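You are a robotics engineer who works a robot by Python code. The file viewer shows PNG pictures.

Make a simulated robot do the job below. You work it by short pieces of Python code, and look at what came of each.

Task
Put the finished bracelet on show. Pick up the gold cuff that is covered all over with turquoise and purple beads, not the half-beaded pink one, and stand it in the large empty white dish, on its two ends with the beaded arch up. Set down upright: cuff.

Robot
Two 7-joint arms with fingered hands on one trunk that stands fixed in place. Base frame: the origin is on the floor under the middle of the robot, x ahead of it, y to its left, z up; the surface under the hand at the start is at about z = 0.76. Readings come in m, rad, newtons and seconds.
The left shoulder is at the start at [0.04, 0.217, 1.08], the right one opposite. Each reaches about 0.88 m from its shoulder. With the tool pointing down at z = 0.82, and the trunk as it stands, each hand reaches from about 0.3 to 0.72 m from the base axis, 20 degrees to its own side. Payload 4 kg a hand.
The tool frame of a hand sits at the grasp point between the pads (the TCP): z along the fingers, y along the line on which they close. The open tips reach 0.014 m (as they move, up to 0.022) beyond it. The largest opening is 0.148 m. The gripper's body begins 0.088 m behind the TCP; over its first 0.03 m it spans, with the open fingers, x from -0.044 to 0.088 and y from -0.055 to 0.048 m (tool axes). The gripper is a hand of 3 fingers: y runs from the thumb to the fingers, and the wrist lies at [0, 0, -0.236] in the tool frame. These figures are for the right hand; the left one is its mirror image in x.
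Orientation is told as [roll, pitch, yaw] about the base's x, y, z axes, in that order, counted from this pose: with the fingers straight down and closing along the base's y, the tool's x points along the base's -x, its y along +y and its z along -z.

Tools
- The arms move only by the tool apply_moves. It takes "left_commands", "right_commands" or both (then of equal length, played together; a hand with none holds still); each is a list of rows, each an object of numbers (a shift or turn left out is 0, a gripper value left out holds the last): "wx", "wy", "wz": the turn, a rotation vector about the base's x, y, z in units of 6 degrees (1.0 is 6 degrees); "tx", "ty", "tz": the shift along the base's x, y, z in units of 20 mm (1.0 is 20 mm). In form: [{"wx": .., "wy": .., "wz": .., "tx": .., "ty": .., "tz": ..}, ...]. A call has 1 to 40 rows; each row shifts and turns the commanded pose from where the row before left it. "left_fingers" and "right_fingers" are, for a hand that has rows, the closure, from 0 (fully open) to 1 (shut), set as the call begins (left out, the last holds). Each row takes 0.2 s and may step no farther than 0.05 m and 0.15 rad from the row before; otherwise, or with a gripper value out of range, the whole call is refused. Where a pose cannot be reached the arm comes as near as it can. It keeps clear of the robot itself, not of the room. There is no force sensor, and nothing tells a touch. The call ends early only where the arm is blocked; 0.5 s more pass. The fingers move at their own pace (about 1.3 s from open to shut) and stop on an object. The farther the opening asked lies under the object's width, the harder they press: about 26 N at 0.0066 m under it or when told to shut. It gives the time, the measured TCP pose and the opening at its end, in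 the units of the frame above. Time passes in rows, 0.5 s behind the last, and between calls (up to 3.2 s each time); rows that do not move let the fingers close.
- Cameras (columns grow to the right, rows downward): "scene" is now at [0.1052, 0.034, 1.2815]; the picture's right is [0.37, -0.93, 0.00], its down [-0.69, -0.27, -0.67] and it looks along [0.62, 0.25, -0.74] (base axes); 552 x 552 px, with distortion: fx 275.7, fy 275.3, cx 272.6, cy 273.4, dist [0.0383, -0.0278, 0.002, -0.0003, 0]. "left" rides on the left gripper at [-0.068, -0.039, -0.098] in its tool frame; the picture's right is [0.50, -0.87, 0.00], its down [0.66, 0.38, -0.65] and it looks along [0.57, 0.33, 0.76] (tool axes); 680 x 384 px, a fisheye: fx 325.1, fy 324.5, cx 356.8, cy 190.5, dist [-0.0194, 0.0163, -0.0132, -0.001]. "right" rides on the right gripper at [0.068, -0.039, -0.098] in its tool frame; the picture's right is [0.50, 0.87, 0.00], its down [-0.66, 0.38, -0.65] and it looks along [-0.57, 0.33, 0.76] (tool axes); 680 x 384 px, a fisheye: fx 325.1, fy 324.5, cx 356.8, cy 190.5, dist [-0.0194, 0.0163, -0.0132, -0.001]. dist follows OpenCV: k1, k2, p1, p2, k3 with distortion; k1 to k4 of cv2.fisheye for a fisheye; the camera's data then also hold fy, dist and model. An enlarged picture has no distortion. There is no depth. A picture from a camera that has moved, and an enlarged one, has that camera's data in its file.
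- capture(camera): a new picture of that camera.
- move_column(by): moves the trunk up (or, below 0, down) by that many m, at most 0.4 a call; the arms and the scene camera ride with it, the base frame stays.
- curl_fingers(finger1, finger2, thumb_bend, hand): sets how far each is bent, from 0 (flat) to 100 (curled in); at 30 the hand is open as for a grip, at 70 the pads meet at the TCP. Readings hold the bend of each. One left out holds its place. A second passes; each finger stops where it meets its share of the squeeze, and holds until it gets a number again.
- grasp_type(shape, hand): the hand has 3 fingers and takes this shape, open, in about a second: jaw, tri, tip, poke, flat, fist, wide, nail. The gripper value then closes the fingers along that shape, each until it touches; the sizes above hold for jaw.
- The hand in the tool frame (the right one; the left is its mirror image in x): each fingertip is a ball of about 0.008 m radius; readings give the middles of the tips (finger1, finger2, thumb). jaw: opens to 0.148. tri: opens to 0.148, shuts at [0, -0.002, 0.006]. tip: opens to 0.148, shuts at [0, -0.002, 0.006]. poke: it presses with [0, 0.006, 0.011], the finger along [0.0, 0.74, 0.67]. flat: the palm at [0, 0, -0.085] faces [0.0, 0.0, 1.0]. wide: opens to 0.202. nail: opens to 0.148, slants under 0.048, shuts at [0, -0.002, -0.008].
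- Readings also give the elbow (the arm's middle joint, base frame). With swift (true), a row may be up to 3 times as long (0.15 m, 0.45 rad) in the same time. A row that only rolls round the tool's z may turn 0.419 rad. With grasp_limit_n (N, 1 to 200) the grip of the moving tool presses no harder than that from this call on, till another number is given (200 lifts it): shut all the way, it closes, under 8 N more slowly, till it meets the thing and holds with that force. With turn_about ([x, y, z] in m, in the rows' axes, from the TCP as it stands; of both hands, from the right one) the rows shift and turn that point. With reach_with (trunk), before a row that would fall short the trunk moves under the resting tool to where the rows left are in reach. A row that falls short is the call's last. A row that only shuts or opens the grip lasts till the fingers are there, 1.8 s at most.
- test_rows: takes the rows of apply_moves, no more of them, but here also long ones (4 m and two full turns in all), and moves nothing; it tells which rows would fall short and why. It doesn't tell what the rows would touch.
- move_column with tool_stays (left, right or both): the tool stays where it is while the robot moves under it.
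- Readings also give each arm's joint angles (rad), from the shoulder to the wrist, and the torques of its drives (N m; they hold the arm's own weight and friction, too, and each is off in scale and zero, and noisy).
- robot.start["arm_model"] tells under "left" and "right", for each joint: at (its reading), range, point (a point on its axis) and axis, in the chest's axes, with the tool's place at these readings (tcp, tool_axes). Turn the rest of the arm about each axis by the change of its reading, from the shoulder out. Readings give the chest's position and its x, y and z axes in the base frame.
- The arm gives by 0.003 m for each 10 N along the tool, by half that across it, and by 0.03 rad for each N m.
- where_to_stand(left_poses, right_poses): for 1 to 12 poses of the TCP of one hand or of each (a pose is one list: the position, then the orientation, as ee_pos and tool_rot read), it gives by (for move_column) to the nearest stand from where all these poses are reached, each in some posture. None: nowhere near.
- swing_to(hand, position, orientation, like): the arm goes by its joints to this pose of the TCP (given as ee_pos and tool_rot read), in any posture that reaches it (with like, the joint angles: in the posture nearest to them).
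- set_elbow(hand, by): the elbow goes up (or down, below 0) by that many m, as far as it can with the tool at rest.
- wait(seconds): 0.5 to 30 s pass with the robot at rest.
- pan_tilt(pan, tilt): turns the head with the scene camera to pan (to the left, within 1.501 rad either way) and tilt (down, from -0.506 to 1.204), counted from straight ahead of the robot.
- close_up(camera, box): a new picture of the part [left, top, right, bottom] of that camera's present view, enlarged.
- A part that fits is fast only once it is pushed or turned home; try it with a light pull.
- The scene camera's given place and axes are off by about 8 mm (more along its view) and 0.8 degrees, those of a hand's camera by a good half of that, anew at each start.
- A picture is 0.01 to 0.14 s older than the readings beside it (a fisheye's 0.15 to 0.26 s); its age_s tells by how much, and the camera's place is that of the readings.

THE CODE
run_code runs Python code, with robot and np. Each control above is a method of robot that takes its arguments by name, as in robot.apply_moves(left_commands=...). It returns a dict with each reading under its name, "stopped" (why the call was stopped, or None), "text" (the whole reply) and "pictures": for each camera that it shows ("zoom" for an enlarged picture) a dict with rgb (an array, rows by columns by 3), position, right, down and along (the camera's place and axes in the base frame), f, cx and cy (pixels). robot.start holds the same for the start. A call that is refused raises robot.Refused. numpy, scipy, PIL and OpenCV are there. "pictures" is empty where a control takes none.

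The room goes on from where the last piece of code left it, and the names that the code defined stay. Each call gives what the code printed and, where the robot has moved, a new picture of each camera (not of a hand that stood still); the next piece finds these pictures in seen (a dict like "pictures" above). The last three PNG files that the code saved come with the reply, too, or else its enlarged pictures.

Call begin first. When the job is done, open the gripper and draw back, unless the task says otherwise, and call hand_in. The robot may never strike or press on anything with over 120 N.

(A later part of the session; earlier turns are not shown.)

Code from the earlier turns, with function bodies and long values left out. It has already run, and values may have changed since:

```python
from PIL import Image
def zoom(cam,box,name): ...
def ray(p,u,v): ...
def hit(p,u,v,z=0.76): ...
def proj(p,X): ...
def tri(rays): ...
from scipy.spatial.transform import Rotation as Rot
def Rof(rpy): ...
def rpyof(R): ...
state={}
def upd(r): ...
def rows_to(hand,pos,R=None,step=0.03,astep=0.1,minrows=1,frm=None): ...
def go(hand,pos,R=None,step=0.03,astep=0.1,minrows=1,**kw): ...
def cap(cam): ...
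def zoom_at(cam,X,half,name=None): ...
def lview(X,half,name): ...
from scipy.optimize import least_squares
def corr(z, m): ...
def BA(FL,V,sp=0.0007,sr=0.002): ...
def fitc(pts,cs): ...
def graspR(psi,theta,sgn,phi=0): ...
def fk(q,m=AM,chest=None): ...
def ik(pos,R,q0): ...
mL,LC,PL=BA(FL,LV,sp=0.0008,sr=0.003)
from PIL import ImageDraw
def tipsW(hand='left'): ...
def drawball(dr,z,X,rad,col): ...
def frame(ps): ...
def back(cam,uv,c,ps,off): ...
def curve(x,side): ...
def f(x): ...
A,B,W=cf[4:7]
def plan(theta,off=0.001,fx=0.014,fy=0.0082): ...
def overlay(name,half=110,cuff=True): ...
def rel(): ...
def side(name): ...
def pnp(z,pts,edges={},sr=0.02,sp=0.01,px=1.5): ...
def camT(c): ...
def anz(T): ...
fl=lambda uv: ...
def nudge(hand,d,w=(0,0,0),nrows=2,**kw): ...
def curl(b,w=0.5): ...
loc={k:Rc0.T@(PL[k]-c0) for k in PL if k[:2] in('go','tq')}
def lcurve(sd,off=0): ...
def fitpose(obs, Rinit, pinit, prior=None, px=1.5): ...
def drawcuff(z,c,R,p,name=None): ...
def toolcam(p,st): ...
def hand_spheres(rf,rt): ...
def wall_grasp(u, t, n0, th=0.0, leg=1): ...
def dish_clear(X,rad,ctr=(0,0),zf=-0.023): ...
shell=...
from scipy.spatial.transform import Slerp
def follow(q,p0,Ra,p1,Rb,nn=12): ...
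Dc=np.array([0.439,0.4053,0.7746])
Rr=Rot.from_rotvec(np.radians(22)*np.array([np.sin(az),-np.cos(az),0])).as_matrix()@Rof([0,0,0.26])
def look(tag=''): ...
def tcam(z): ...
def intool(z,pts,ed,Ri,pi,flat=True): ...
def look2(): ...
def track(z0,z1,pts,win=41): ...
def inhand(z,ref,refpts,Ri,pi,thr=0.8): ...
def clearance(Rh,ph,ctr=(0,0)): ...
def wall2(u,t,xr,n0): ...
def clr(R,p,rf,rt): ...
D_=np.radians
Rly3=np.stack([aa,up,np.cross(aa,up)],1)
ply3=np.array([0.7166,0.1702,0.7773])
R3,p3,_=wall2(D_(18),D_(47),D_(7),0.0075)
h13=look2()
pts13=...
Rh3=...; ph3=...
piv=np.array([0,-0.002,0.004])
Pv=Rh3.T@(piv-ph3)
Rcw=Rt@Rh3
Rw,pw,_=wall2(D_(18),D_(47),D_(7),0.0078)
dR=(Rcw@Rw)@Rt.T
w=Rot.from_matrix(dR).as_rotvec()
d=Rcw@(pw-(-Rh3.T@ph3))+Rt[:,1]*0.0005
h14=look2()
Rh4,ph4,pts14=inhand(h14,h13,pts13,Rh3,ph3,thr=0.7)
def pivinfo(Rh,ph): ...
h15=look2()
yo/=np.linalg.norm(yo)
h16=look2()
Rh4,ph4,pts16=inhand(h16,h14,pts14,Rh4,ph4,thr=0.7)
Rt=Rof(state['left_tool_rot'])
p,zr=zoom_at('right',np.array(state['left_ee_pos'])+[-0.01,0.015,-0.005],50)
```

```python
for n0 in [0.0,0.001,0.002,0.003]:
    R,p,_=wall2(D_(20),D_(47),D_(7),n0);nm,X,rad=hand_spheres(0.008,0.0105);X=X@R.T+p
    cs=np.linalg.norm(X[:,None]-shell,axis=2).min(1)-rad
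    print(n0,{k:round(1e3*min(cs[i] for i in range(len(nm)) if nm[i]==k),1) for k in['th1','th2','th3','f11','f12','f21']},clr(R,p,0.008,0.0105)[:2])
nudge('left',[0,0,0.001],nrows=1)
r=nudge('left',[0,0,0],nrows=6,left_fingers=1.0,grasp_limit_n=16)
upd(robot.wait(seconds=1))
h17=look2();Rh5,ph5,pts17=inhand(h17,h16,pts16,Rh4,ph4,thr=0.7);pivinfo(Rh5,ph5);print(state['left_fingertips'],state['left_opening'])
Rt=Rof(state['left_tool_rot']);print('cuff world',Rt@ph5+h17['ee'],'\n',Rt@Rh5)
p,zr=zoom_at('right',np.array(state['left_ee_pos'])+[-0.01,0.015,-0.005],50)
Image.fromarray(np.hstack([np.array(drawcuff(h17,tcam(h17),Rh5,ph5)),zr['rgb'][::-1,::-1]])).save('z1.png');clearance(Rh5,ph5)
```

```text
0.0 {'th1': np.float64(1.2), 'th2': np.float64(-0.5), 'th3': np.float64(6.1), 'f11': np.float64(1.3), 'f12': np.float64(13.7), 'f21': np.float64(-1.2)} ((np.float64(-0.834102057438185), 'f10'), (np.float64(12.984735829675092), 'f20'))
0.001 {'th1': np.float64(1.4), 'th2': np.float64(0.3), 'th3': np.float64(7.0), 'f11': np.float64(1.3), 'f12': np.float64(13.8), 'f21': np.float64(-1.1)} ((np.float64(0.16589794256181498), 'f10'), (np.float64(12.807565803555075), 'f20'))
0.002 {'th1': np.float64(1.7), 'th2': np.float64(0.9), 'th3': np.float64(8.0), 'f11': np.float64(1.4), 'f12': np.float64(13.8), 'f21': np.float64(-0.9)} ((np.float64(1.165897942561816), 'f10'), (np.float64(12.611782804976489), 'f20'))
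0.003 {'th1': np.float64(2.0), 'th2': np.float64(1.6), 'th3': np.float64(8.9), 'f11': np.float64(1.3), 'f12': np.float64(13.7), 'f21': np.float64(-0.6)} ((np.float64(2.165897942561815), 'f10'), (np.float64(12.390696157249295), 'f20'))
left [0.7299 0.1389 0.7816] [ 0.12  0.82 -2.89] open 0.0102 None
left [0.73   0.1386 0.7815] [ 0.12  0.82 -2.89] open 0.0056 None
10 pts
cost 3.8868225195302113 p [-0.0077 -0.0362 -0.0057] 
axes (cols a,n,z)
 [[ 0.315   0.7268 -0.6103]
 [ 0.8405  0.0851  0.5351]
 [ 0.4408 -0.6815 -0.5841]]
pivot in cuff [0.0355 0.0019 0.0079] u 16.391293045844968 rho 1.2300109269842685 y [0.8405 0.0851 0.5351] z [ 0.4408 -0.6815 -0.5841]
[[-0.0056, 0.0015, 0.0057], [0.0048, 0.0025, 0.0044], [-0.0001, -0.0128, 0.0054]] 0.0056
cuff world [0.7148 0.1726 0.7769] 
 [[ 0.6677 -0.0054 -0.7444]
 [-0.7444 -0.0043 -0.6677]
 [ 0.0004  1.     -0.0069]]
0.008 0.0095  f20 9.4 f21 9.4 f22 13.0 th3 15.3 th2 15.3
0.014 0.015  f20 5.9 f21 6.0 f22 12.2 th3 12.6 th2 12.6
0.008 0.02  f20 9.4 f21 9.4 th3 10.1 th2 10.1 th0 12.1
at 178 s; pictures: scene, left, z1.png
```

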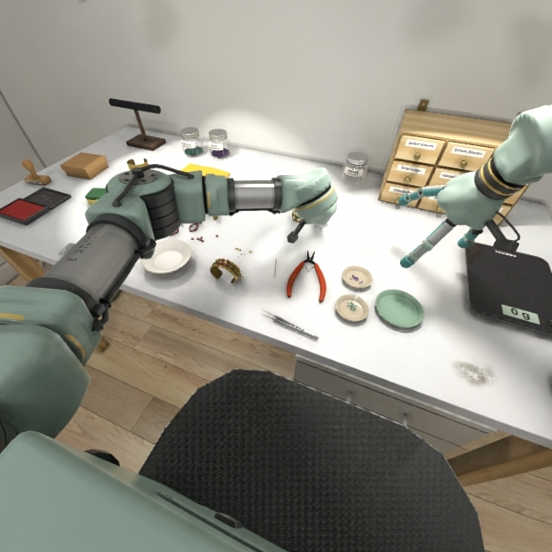

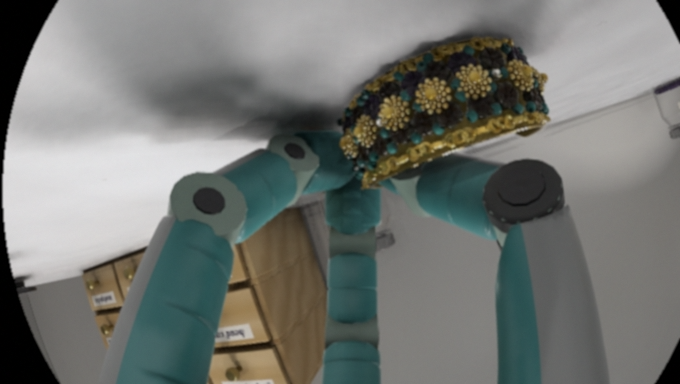

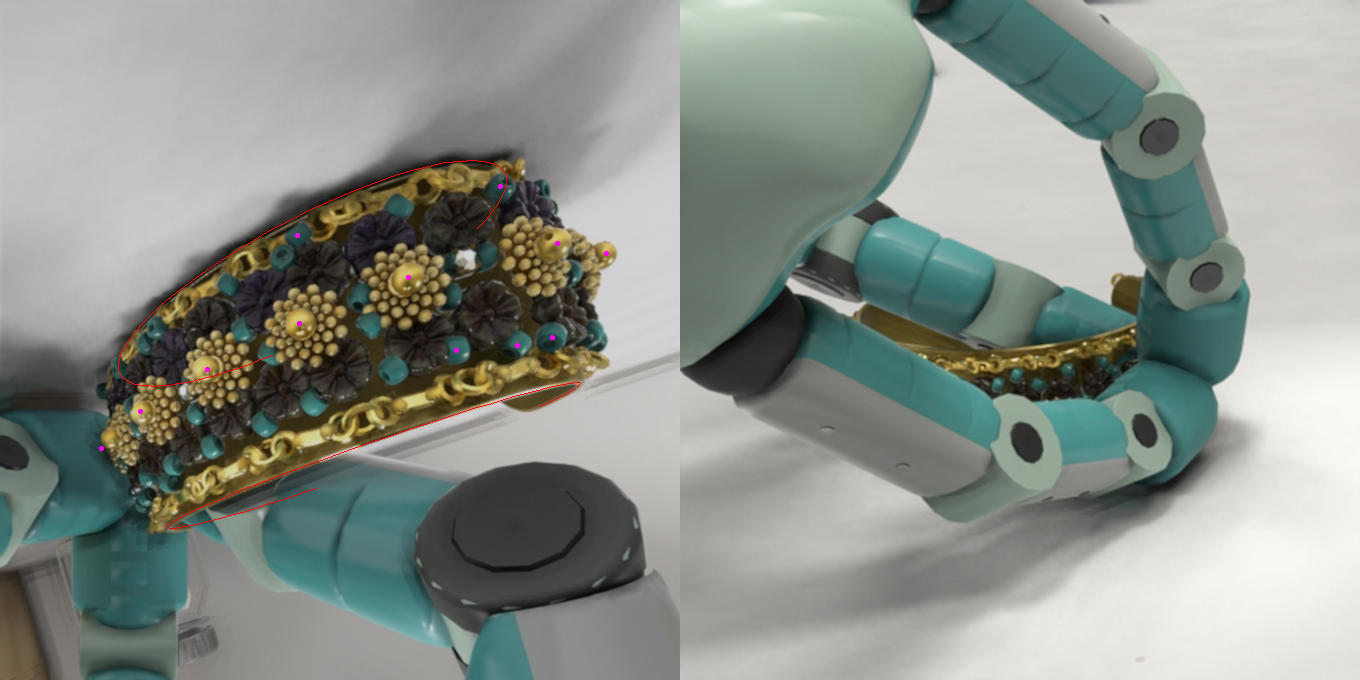

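```python
nudge('left',[0,0,0.015],nrows=6)
upd(robot.wait(seconds=1))
h18=look2();Rh5,ph5,pts18=inhand(h18,h17,pts17,Rh5,ph5,thr=0.7);pivinfo(Rh5,ph5)
upd(robot.wait(seconds=4))
h19=look2();Rh5,ph5,pts19=inhand(h19,h18,pts18,Rh5,ph5,thr=0.7);pivinfo(Rh5,ph5);print(state['left_fingertips'],state['left_opening'])
p,zr=zoom_at('right',np.array(state['left_ee_pos'])+[-0.01,0.015,-0.005],50)
Image.fromarray(np.hstack([np.array(drawcuff(h19,tcam(h19),Rh5,ph5)),zr['rgb'][::-1,::-1]])).save('z1.png');clearance(Rh5,ph5)
```

```text
left [0.7282 0.1396 0.7956] [ 0.12  0.82 -2.89] open 0.0056 None
9 pts
cost 3.8958052869786535 p [-0.0066 -0.0351 -0.0065] 
axes (cols a,n,z)
 [[ 0.3181  0.7228 -0.6135]
 [ 0.8414  0.0829  0.534 ]
 [ 0.4368 -0.6861 -0.5818]]
pivot in cuff [0.0345 0.0003 0.0076] u 16.07322660421699 rho 1.1943595636991373 y [0.8414 0.0829 0.534 ] z [ 0.4368 -0.6861 -0.5818]
9 pts
cost 3.8958052869785806 p [-0.0066 -0.035  -0.0065] 
axes (cols a,n,z)
 [[ 0.3182  0.7228 -0.6135]
 [ 0.8414  0.0829  0.534 ]
 [ 0.4369 -0.6861 -0.5817]]
pivot in cuff [0.0344 0.0003 0.0075] u 15.987169985115813 rho 1.1915374762734923 y [0.8414 0.0829 0.534 ] z [ 0.4369 -0.6861 -0.5817]
[[-0.0056, 0.0015, 0.0057], [0.0048, 0.0025, 0.0044], [-0.0001, -0.0128, 0.0054]] 0.0056
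0.008 0.0095  f20 9.6 f21 9.6 f22 12.5 th2 15.1 th3 15.1
0.014 0.015  f20 5.9 f21 5.9 f22 11.3 th3 12.4 th2 12.4
0.008 0.02  f20 9.6 f21 9.6 th3 9.9 th2 9.9 th0 11.7
at 185 s; pictures: scene, left, z1.png
```

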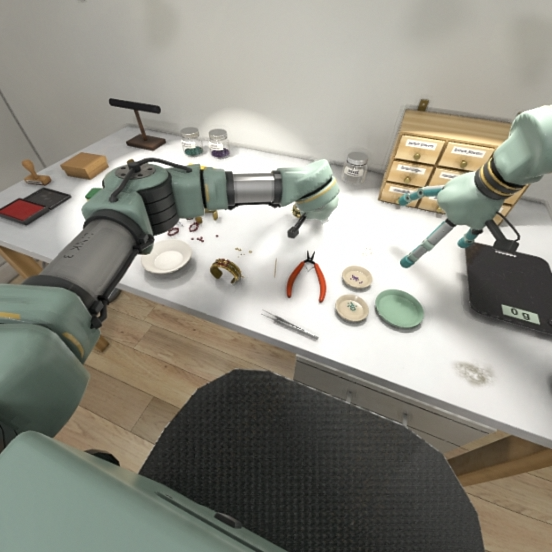

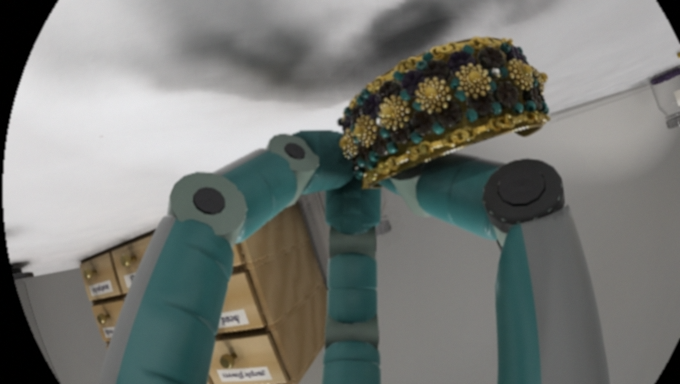

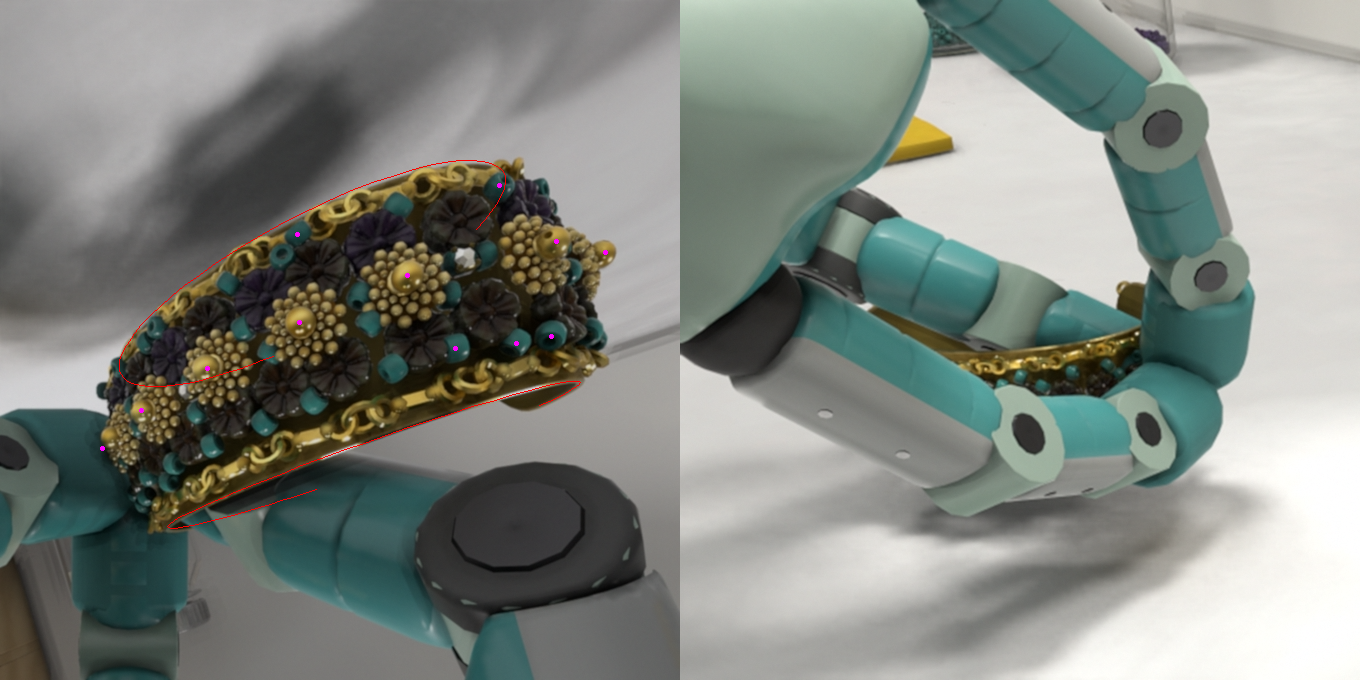

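```python
Rh,ph=Rh5.copy(),(ph5+np.array([-0.0077,-0.0362,-0.0057]))/2
def toolfor(ps_deg,ctr):
    Rz=Rot.from_euler('z',ps_deg,degrees=True).as_matrix();R=Rz@Rh.T;return np.array(ctr)-R@ph,R
p0=np.array(state['left_ee_pos']);R0_=Rof(state['left_tool_rot']);q=np.array(state['left_joint angles'])
way=[(p0+[-0.01,0.01,0.04],R0_),toolfor(10,[0.64,0.25,0.84]),toolfor(-10,[0.439,0.405,0.85]),toolfor(-10,[0.439,0.405,0.797])]
rows=[];pp,RR=p0,R0_
nm,X,rad=hand_spheres(0.008,0.011);cu=shell@Rh.T+ph
for p1,R1 in way:
    q,e,mm=follow(q,pp,RR,p1,R1);sl=Slerp([0,1],Rot.from_matrix([RR,R1]))
    lo=min(((X@sl(s).as_matrix().T)[:,2]+pp[2]*(1-s)+p1[2]*s-rad).min() for s in np.linspace(0,1,12))
    lc=min(((cu@sl(s).as_matrix().T)[:,2]+pp[2]*(1-s)+p1[2]*s).min() for s in np.linspace(0,1,12))
    print(q.round(2),round(e,3),round(mm,2),'elbow',fk(q)[2][3],'low hand',round(lo,3),'low cuff',round(lc,3))
    rows+=rows_to('left',p1,R1,frm=(pp,RR),step=0.04,astep=0.13);pp,RR=p1,R1
tx=robot.test_rows(left_commands=rows)['text'];print(len(rows),tx)
if 'every row' in tx:
    r=go('left',*way[0],step=0.01)
    r=go('left',*way[1],step=0.01,astep=0.06);print(r['left_joint angles'])
    h20=look2();print({k:(v[0]-pts19[k][0],v[1]-pts19[k][1],v[2]) for k,v in track(h19,h20,pts19).items()})
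    p,zr=zoom_at('right',np.array([0.64,0.25,0.84]),50)
    p,zz=zoom_at('scene',np.array([0.64,0.25,0.84]),40,'z2.png')
    Image.fromarray(np.hstack([h20['rgb'],zr['rgb'][::-1,::-1]])).save('z1.png')
```

```text
[ 1.55  0.48 -1.57  1.52 -2.79  1.47  2.52] 0.0 0.03 elbow [0.3777 0.3575 0.9989] low hand 0.779 low cuff 0.778
[ 0.96  0.67 -0.4   1.38 -2.23  1.55  3.  ] 0.0 0.0 elbow [0.2974 0.4313 0.8609] low hand 0.819 low cuff 0.8
[ 0.55  1.17 -0.12  1.51 -1.7   1.85  2.39] 0.0 0.0 elbow [0.1422 0.5488 0.8973] low hand 0.834 low cuff 0.821
[ 0.42  1.13 -0.09  1.49 -1.7   1.78  2.33] 0.0 0.61 elbow [0.1331 0.543  0.8742] low hand 0.791 low cuff 0.778
25 every row is in reach
left fingertips at the last pose, as now bent (base frame): [[0.475, 0.394, 0.809], [0.479, 0.401, 0.803], [0.464, 0.399, 0.798]]
left [0.717  0.1482 0.836 ] [ 0.12  0.82 -2.89] open 0.0056 elbow [0.3771, 0.3603, 1.0022]
left [0.6738 0.2603 0.8506] [ 0.733 -0.658 -1.81 ] open 0.0056 elbow [0.2963, 0.4377, 0.8619]
[0.963, 0.675, -0.405, 1.401, -2.232, 1.557, 3.023]
{'gold9': (4, 11, 0.94), 'gold7': (11, 8, 0.83), 'gold6': (10, 5, 0.79), 'gold5': (8, 2, 0.76), 'gold4': (6, 0, 0.69), 'tq_fh': (6, 10, 0.9), 'tq_b': (6, 9, 0.94), 'tq_c': (8, 8, 0.89), 'tq_R': (8, 9, 0.85)}
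at 193 s; pictures: scene, left, z2.png, z1.png
```

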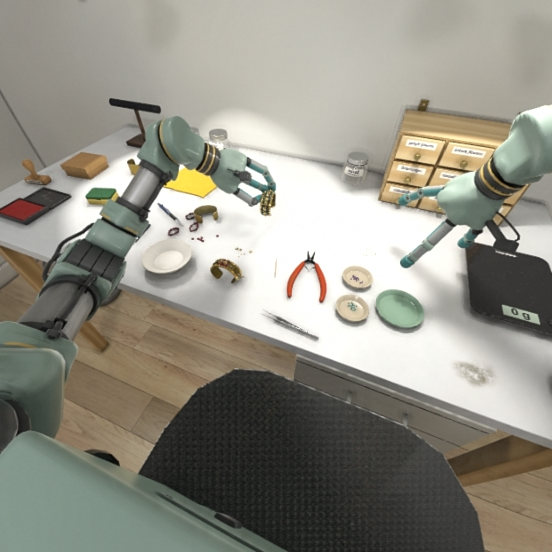

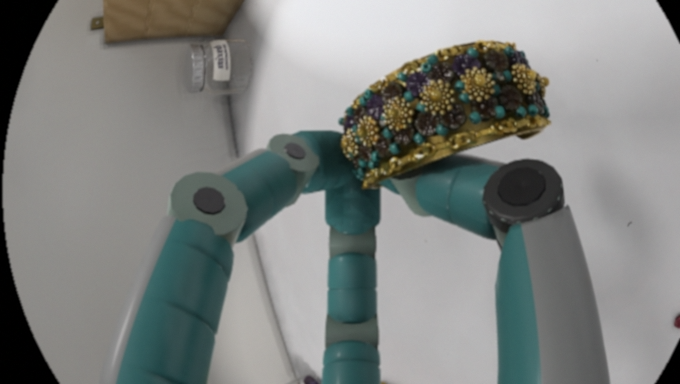

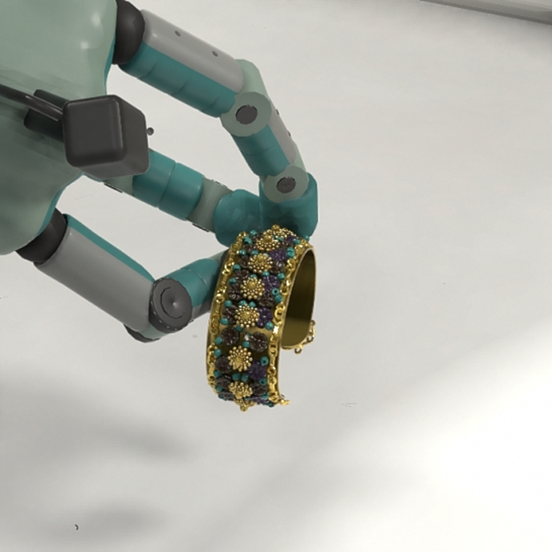

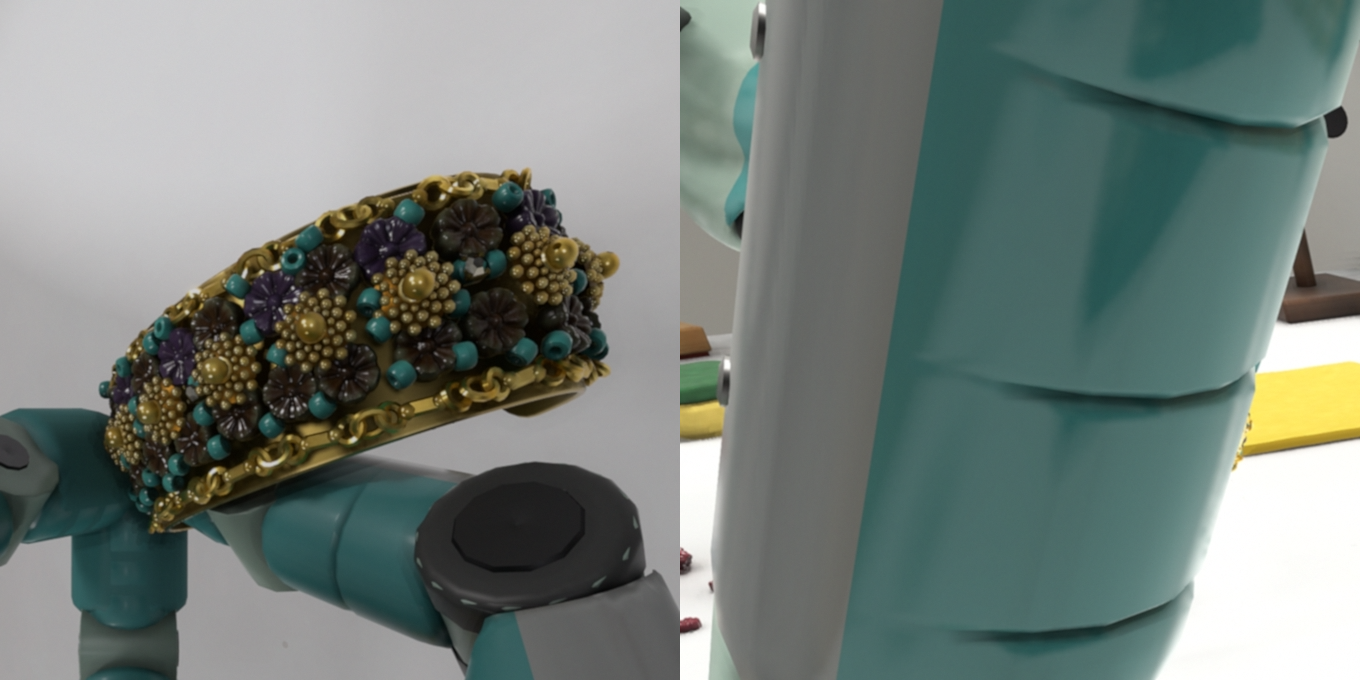

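```python
r=go('left',*toolfor(-10,[0.439,0.405,0.86]),step=0.012,astep=0.05);print(r['left_joint angles'])
r=go('right',[0.56,-0.06,0.93],Rr)
r=upd(robot.move_column(by=0.08,tool_stays='both'));print(r['stopped'],r['chest position'],r['left_elbow'],r['left_joint angles'])
# right-hand viewing poses
for azd,tl,P_ in [(90,25,[0.50,0.12,0.89]),(100,25,[0.53,0.12,0.89]),(85,30,[0.47,0.14,0.90]),(80,30,[0.43,0.14,0.90]),(90,35,[0.45,0.17,0.90])]:
    az=np.radians(azd);Rv=Rot.from_rotvec(np.radians(tl)*np.array([np.sin(az),-np.cos(az),0])).as_matrix()@Rof([0,0,az-np.radians(30)])
    print(azd,tl,P_,robot.test_rows(right_commands=rows_to('right',P_,Rv))['text'])
```

```text
left [0.4745 0.4041 0.8716] [ 0.754 -0.66  -2.163] open 0.0056 elbow [0.1388, 0.5532, 0.9025]
[0.557, 1.187, -0.108, 1.538, -1.682, 1.841, 2.428]
right [ 0.5594 -0.0611  0.9312] [ 0.202 -0.333  0.228] open 0.1478 elbow [0.3642, -0.3684, 1.0893]
None [0.0039, 0.0016, 1.0853] [0.1258, 0.5413, 0.946] [0.368, 1.121, -0.066, 1.506, -1.686, 1.735, 2.327]
90 25 [0.5, 0.12, 0.89] every row is in reach
right fingertips at the last pose, as now bent (base frame): [[0.428, 0.084, 0.868], [0.5, 0.196, 0.92], [0.57, 0.084, 0.868]]
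100 25 [0.53, 0.12, 0.89] every row is in reach
right fingertips at the last pose, as now bent (base frame): [[0.465, 0.073, 0.868], [0.516, 0.195, 0.919], [0.605, 0.097, 0.868]]
85 30 [0.47, 0.14, 0.9] every row is in reach
right fingertips at the last pose, as now bent (base frame): [[0.396, 0.113, 0.875], [0.476, 0.213, 0.936], [0.538, 0.1, 0.874]]
80 30 [0.43, 0.14, 0.9] every row is in reach
right fingertips at the last pose, as now bent (base frame): [[0.354, 0.119, 0.875], [0.443, 0.212, 0.936], [0.494, 0.094, 0.875]]
90 35 [0.45, 0.17, 0.9] every row is in reach
right fingertips at the last pose, as now bent (base frame): [[0.379, 0.138, 0.872], [0.45, 0.239, 0.943], [0.521, 0.138, 0.872]]
at 201 s; pictures: scene, right, left
```

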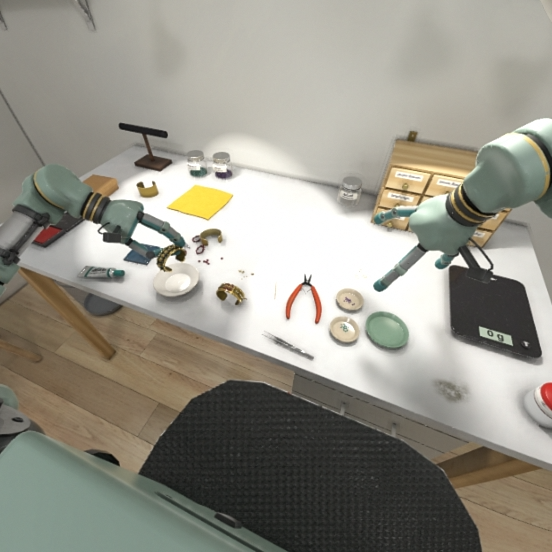

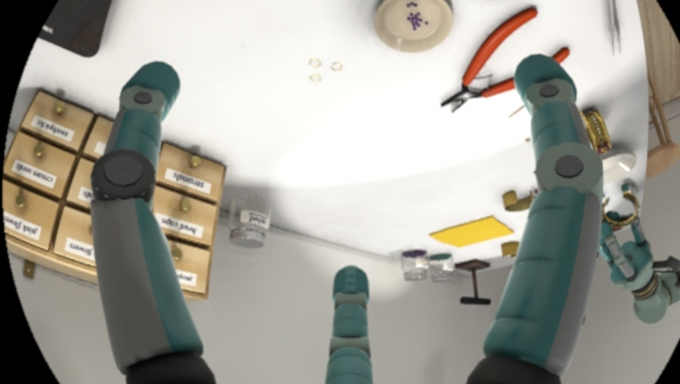

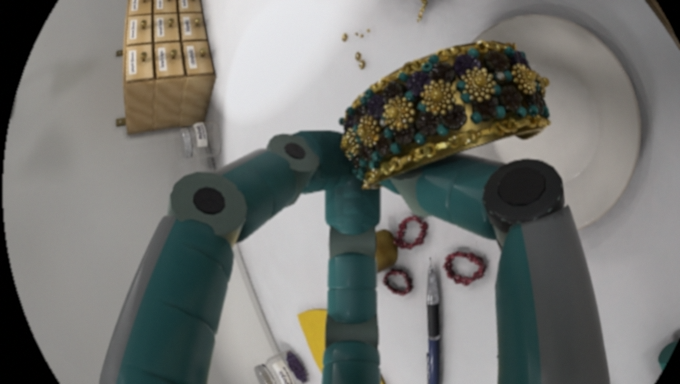

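```python
az=np.radians(90);Rv=Rot.from_rotvec(np.radians(25)*np.array([np.sin(az),-np.cos(az),0])).as_matrix()@Rof([0,0,az-np.radians(30)])
tx=robot.test_rows(right_commands=rows_to('right',[0.53,0.16,0.89],Rv))['text'];print(tx)
r=go('right',[0.53,0.16,0.89],Rv,step=0.02,astep=0.08)
upd(robot.wait(seconds=0.5))
h21=look2();Image.fromarray(h21['rgb']).save('z1.png')
p,zr=zoom_at('right',[0.44,0.405,0.825],65);Image.fromarray(zr['rgb'][::-1,::-1]).save('z2.png');zr21=zr
p,zz=zoom_at('scene',[0.44,0.405,0.825],46,'z3.png');zz21=zz
```

```text
every row is in reach
right fingertips at the last pose, as now bent (base frame): [[0.459, 0.124, 0.868], [0.53, 0.236, 0.92], [0.601, 0.124, 0.868]]
right [0.5295 0.1592 0.8899] [ 0.229 -0.37   1.005] open 0.1478 elbow [0.4043, -0.1939, 1.0922]
at 205 s; pictures: scene, right, z1.png, z2.png, z3.png
```

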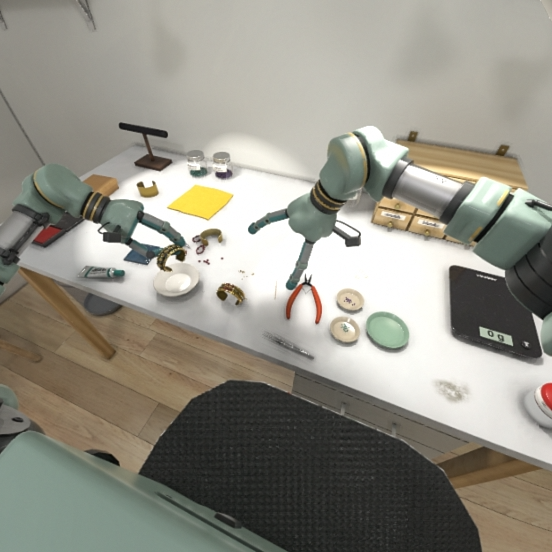

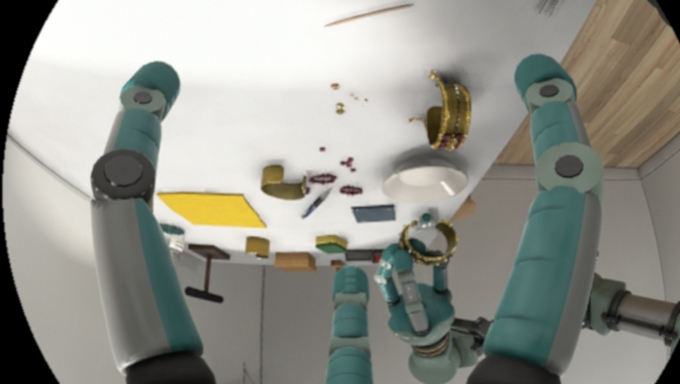

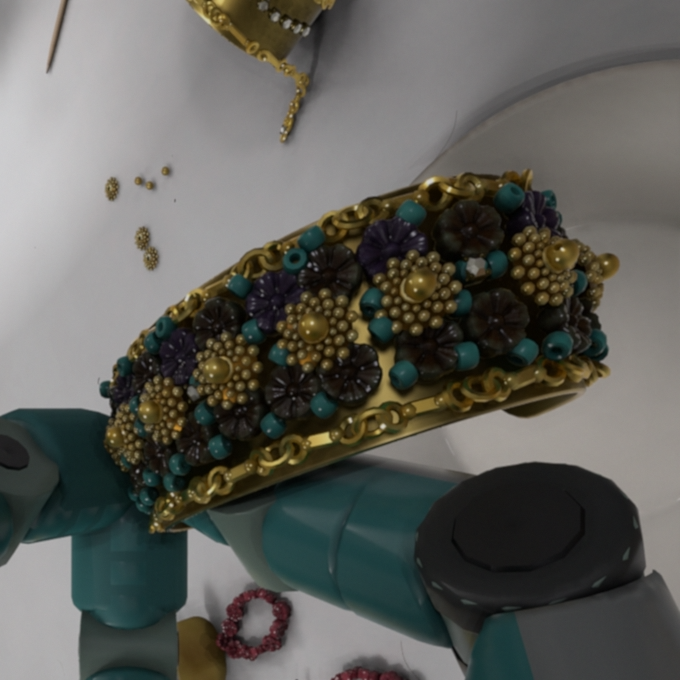

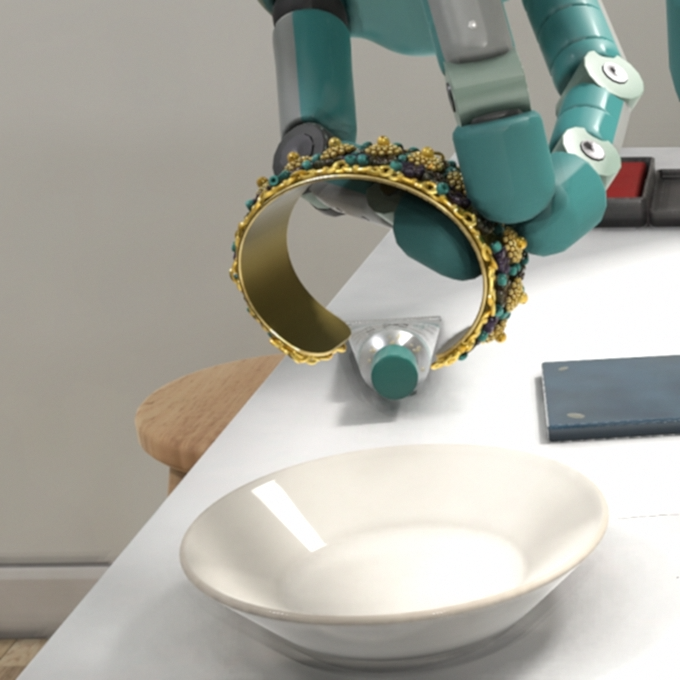

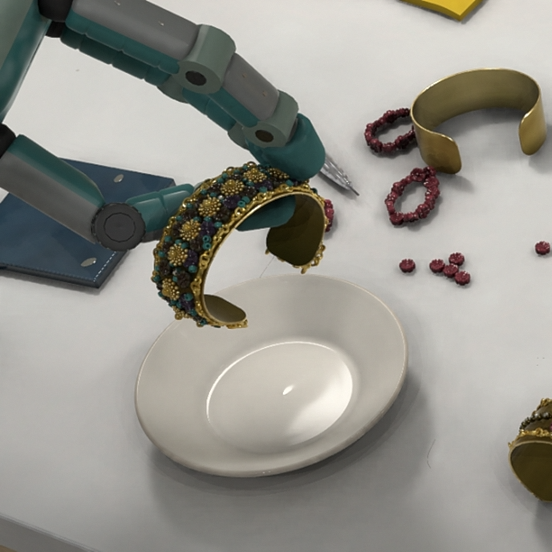

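```python
pts21={'gold9':(608,265),'gold8':(564,253),'gold7':(419,285),'gold6':(313,327),'gold5':(218,370),'gold4':(150,411),'tq_fh':(557,346),'tq_b':(523,352),'tq_c':(466,355),'tq_R':(509,196),'tq_pair':(312,238)}
Rh,ph=fitpose([(tcam(h21),pts21,{})],Rh,ph)
Rt=Rof(h21['rot']);Rw_=Rt@Rh;pw_=Rt@ph+h21['ee'];print('left only: world',pw_,'\n',Rw_)
c21=corr(h21,mL)
print('table feats in left view',[(k,(proj(c21,PL[k])-uv).round(1)) for k,uv in {'g1':(166,171),'g2':(150,185),'g3':(138,181),'ch':(283,139),'tp':(48,72)}.items()])
Rrim,zrim,Rfl,zfl=0.0547,0.7896,0.0319,0.7746
def circ(c,r,z): return np.stack([c[0]+r*np.cos(th_),c[1]+r*np.sin(th_),z+0*th_],1)
th_=np.linspace(0,2*np.pi,1500)
def joint(obs,R0c,p0c):
    # obs: (cam, prior rot, prior pos, px, pts, edges, rimpts, floorpts, tablepts)
    def f(x):
        R=Rot.from_rotvec(x[:3]).as_matrix()@R0c;p=p0c+x[3:6];res=[x[6:8]/0.001,[x[8]/0.001,x[9]/0.002]]
        for i,(z,sr,sp,px,pts,edges,rp_,fp_,tp_) in enumerate(obs):
            m=x[10+6*i:16+6*i];c=corr(z,m);res+=[m[:3]/sr,m[3:]/sp]
            for k,uv in pts.items(): res.append((proj(c,R@loc[k]+p)-uv)/px)
            for k,uv in tp_.items(): res.append((proj(c,PL[k])-uv)/px/3)
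            for cv,uvs,sg in [(lcurve(sd)@R.T+p,u_,0.0004) for sd,u_ in edges.items()]+[(circ(Dc[:2]+x[6:8],Rrim,zrim+x[8]),rp_,0.0006),(circ(Dc[:2]+x[6:8],Rfl,zfl+x[9]),fp_,0.001)]:
                for uv in uvs:
                    o,d=ray(c,*uv);res.append([np.linalg.norm(np.cross(cv-o,d),axis=1).min()/sg])
        return np.concatenate(res)
    s=least_squares(f,np.zeros(10+6*len(obs)),x_scale=0.001,loss='soft_l1',max_nfev=60);x=s.x
    R=Rot.from_rotvec(x[:3]).as_matrix()@R0c;p=p0c+x[3:6]
    print('cost',s.cost,'cuff',p,'dish',Dc[:2]+x[6:8],zrim+x[8],zfl+x[9]);print(R);print('tilts deg (a,n)',np.degrees(R[2,:2]));print(x[10:].reshape(-1,6))
    return R,p,x
obs=[(c21,0.004,0.001,1.5,pts21,{},[(440,155),(500,107),(580,75),(660,60)],[],{'g1':(166,171),'g2':(150,185),'g3':(138,181),'ch':(283,139)}),
(zr21,0.012,0.006,1.5,{k:fl(v) for k,v in {'gold7':(263,184),'gold6':(293,158),'gold5':(335,144),'gold4':(383,143)}.items()},{-1:[fl(v) for v in [(243,268),(250,230),(280,195),(330,175),(380,178),(430,198),(465,230),(484,280),(478,320),(255,305)]]},[fl(v) for v in [(181,550),(607,518),(440,445),(370,622),(260,478),(250,605),(540,585),(560,462)]],[],{}),
(zz21,0.014,0.008,1.5,{'gold8':(167,289),'gold7':(173,255),'gold6':(185,231),'gold5':(206,204),'gold4':(230,184)},{-1:[(203,295),(208,268),(225,230),(255,203),(290,192),(318,198),(326,220)]},[(135,395),(408,350),(310,273),(240,476),(160,340),(350,440),(165,455),(380,295)],[(207,412),(354,382),(295,342),(265,450)],{'A':(407,265),'B':(437,266),'C':(451,271)})]
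Rj,pj,xj=joint(obs,Rw_,pw_)
ims=[]
for i in(1,2):
    z=obs[i][0];c=corr(z,xj[10+6*i:16+6*i]);im=drawcuff(z,c,Rj,pj);dr=ImageDraw.Draw(im)
    for rr,zz_ in[(Rrim,zrim+xj[8]),(Rfl,zfl+xj[9])]: dr.line([tuple(proj(c,X)) for X in circ(Dc[:2]+xj[6:8],rr,zz_)[::25]],fill=(0,0,255))
    ims.append(np.array((im.rotate(180) if i==1 else im).resize((680,680))))
Image.fromarray(np.hstack(ims)).save('z1.png')
```

```text
cost 2.6379538476992854 p [-0.0053 -0.0377 -0.0043] 
axes (cols a,n,z)
 [[ 0.2908  0.7273 -0.6216]
 [ 0.8521  0.0985  0.514 ]
 [ 0.4351 -0.6792 -0.5911]]
left only: world [0.4389 0.406  0.8572] 
 [[ 0.9819  0.1871 -0.0311]
 [-0.1869  0.9823  0.0075]
 [ 0.032  -0.0015  0.9995]]
table feats in left view [('g1', array([-17.7,  -9.2])), ('g2', array([-17.1,  -8.4])), ('g3', array([-16.3,  -7.8])), ('ch', array([-21.3, -10.9])), ('tp', array([  31.3, -204.1]))]
cost 48.56615936960462 cuff [0.4414 0.4015 0.8604] dish [0.4384 0.4057] 0.7896911767351995 0.7744102937673385
[[ 0.9816  0.1858 -0.0451]
 [-0.1856  0.9826  0.0091]
 [ 0.0461 -0.0006  0.9989]]
tilts deg (a,n) [ 2.6385 -0.0328]
[[ 0.0018 -0.0068  0.0006 -0.0046 -0.0025  0.0008]
 [-0.0081 -0.0007  0.0098  0.0064  0.0063 -0.0035]
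 [ 0.0062  0.0024  0.0054  0.0107 -0.0055 -0.0115]]
at 205 s; pictures: z1.png
```

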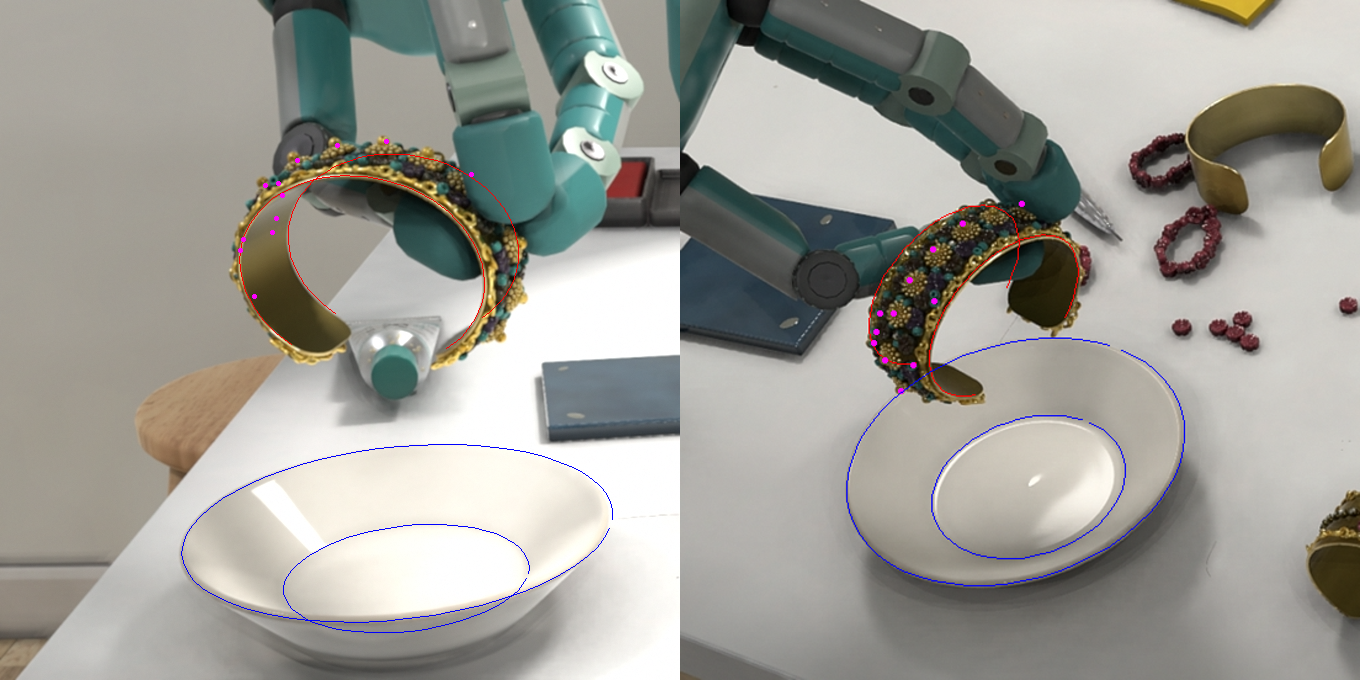

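```python
def move_cuff(d,w=(0,0,0),nrows=6,**kw):
    Rt=Rof(state['left_tool_rot']);off=Rt@ph;Rd=Rot.from_rotvec(w).as_matrix()
    return nudge('left',np.array(d)+off-Rd@off,w=w,nrows=nrows,**kw)
move_cuff([-0.002,0.003,-0.046],w=Rj[:,1]*0.036,nrows=10)
upd(robot.wait(seconds=0.5))
def three():
    h=look2();Image.fromarray(h['rgb']).save('z1.png')
    p,zr=zoom_at('right',[0.44,0.405,0.80],55);Image.fromarray(zr['rgb'][::-1,::-1]).save('z2.png')
    p,zz=zoom_at('scene',[0.44,0.405,0.795],35,'z3.png');return h,zr,zz
h22,zr22,zz22=three()
print({k:(v[0]-pts21[k][0],v[1]-pts21[k][1],v[2]) for k,v in track(h21,h22,pts21).items()})
```

```text
left [0.4726 0.4062 0.8243] [ 0.706 -0.672 -2.136] open 0.0056 None
{'gold9': (-14, 28, 0.7), 'gold8': (0, 0, 0.88), 'gold7': (0, 0, 0.98), 'gold6': (0, 0, 0.98), 'gold5': (0, 0, 0.99), 'gold4': (0, 0, 0.97), 'tq_fh': (0, 0, 0.97), 'tq_b': (0, 0, 0.99), 'tq_c': (0, 0, 0.98), 'tq_R': (0, 0, 0.95), 'tq_pair': (0, 1, 0.91)}
at 208 s; pictures: scene, left, z1.png, z2.png, z3.png
```

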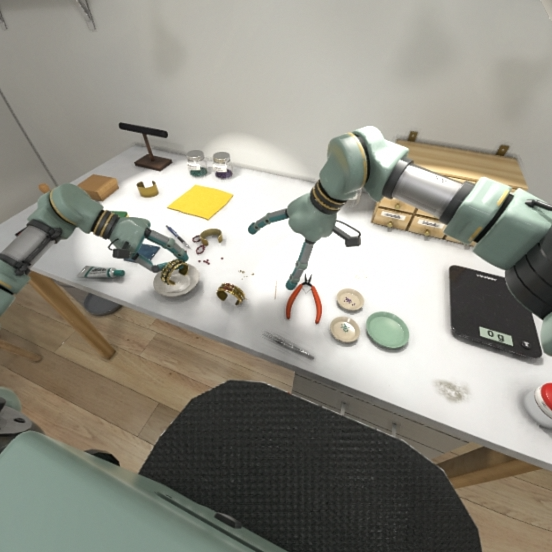

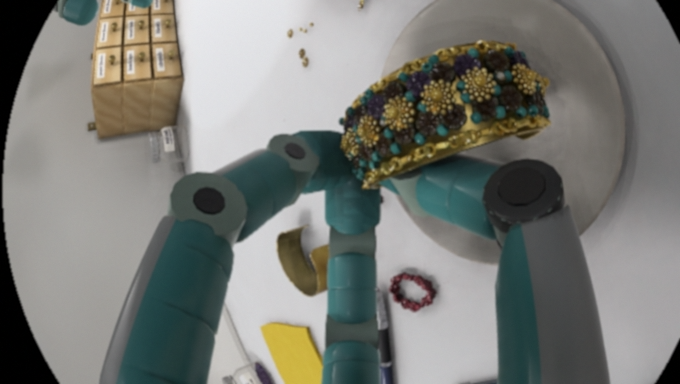

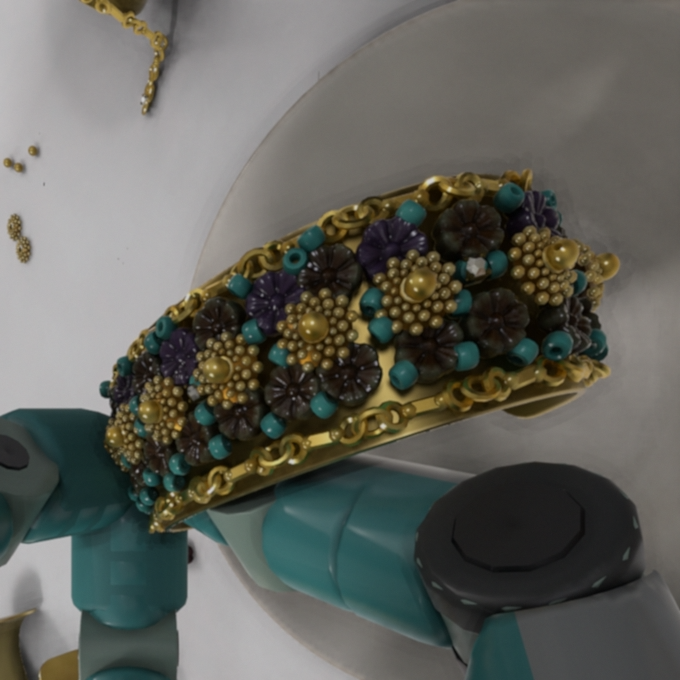

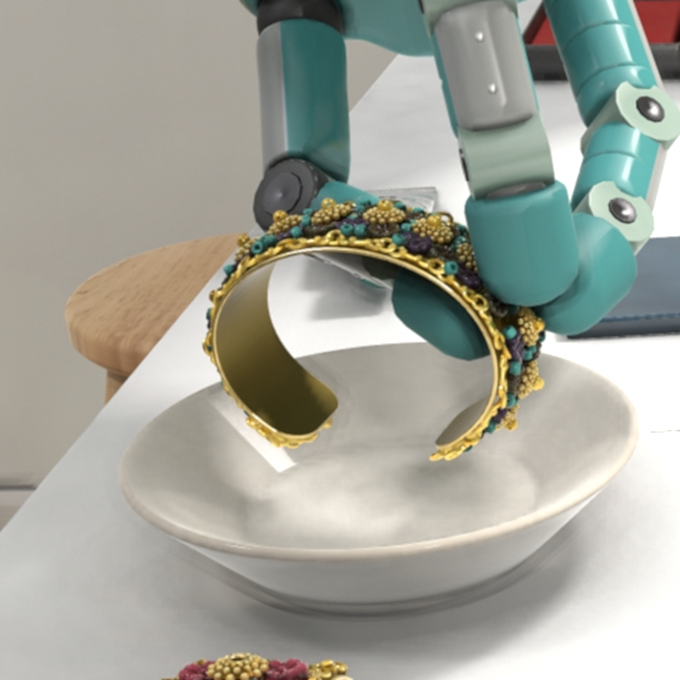

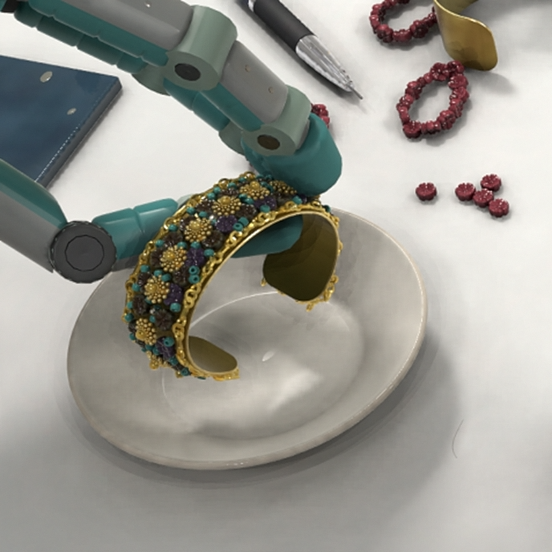

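```python
pf=cap('left')
def f2z(pf,z,uv): o,d=ray(pf,*uv);return tuple(proj(z,z['position']+d))
c22=corr(h22,mL);Rt=Rof(h22['rot'])
obs=[(c22,0.004,0.003,1.5,pts21,{},[(193,290),(225,195),(280,118),(350,55),(440,5),(220,555),(260,615),(330,668)]+[f2z(pf,h22,uv) for uv in[(626,130),(586,28),(590,226),(490,262)]],[],{}),
(zr22,0.012,0.006,1.5,{k:fl(v) for k,v in {'gold7':(243,241),'gold6':(281,217),'gold5':(328,205),'gold4':(385,206)}.items()},{-1:[fl(v) for v in [(216,340),(225,298),(255,267),(310,251),(370,255),(430,280),(475,320),(496,365),(488,410),(232,390)]]},[fl(v) for v in [(119,480),(640,425),(330,560),(160,415),(200,540),(500,535),(600,480),(580,370)]],[],{}),
(zz22,0.014,0.008,1.5,{'gold8':(143,333),'gold7':(152,290),'gold6':(170,256),'gold5':(198,228),'gold4':(227,204)},{-1:[(187,345),(192,310),(215,270),(250,235),(290,214),(320,213),(337,235)]},[(67,355),(426,305),(230,468),(100,285),(390,230),(370,412),(110,440)],[(163,395),(265,294)],{'A':(426,191),'B':(465,191),'C':(483,198)})]
Rj,pj,xj=joint(obs,Rt@Rh,Rt@ph+h22['ee']);print('left only',Rt@ph+h22['ee'],np.degrees((Rt@Rh)[2,:2]))
ims=[]
for i in(1,2):
    z=obs[i][0];c=corr(z,xj[10+6*i:16+6*i]);im=drawcuff(z,c,Rj,pj);dr=ImageDraw.Draw(im)
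    for rr,zz_ in[(Rrim,zrim+xj[8]),(Rfl,zfl+xj[9])]: dr.line([tuple(proj(c,X)) for X in circ(Dc[:2]+xj[6:8],rr,zz_)[::25]],fill=(0,0,255))
    ims.append(np.array((im.rotate(180) if i==1 else im).resize((680,680))))
Image.fromarray(np.hstack(ims)).save('z1.png')
```

```text
cost 35.36211613079087 cuff [0.4396 0.4041 0.8142] dish [0.4393 0.4054] 0.789750872718779 0.7719474266671525
[[ 0.9831  0.1833  0.0005]
 [-0.1833  0.983  -0.0118]
 [-0.0026  0.0115  0.9999]]
tilts deg (a,n) [-0.1496  0.6571]
[[ 0.0009  0.0002 -0.0001 -0.0038 -0.0025  0.0012]
 [-0.0032  0.0026  0.0077  0.0039  0.0083 -0.0028]
 [ 0.0052  0.0008  0.0015  0.0118 -0.0077 -0.0083]]
left only [0.4369 0.4087 0.8112] [-0.4288  0.0968]
at 208 s; pictures: z1.png
```

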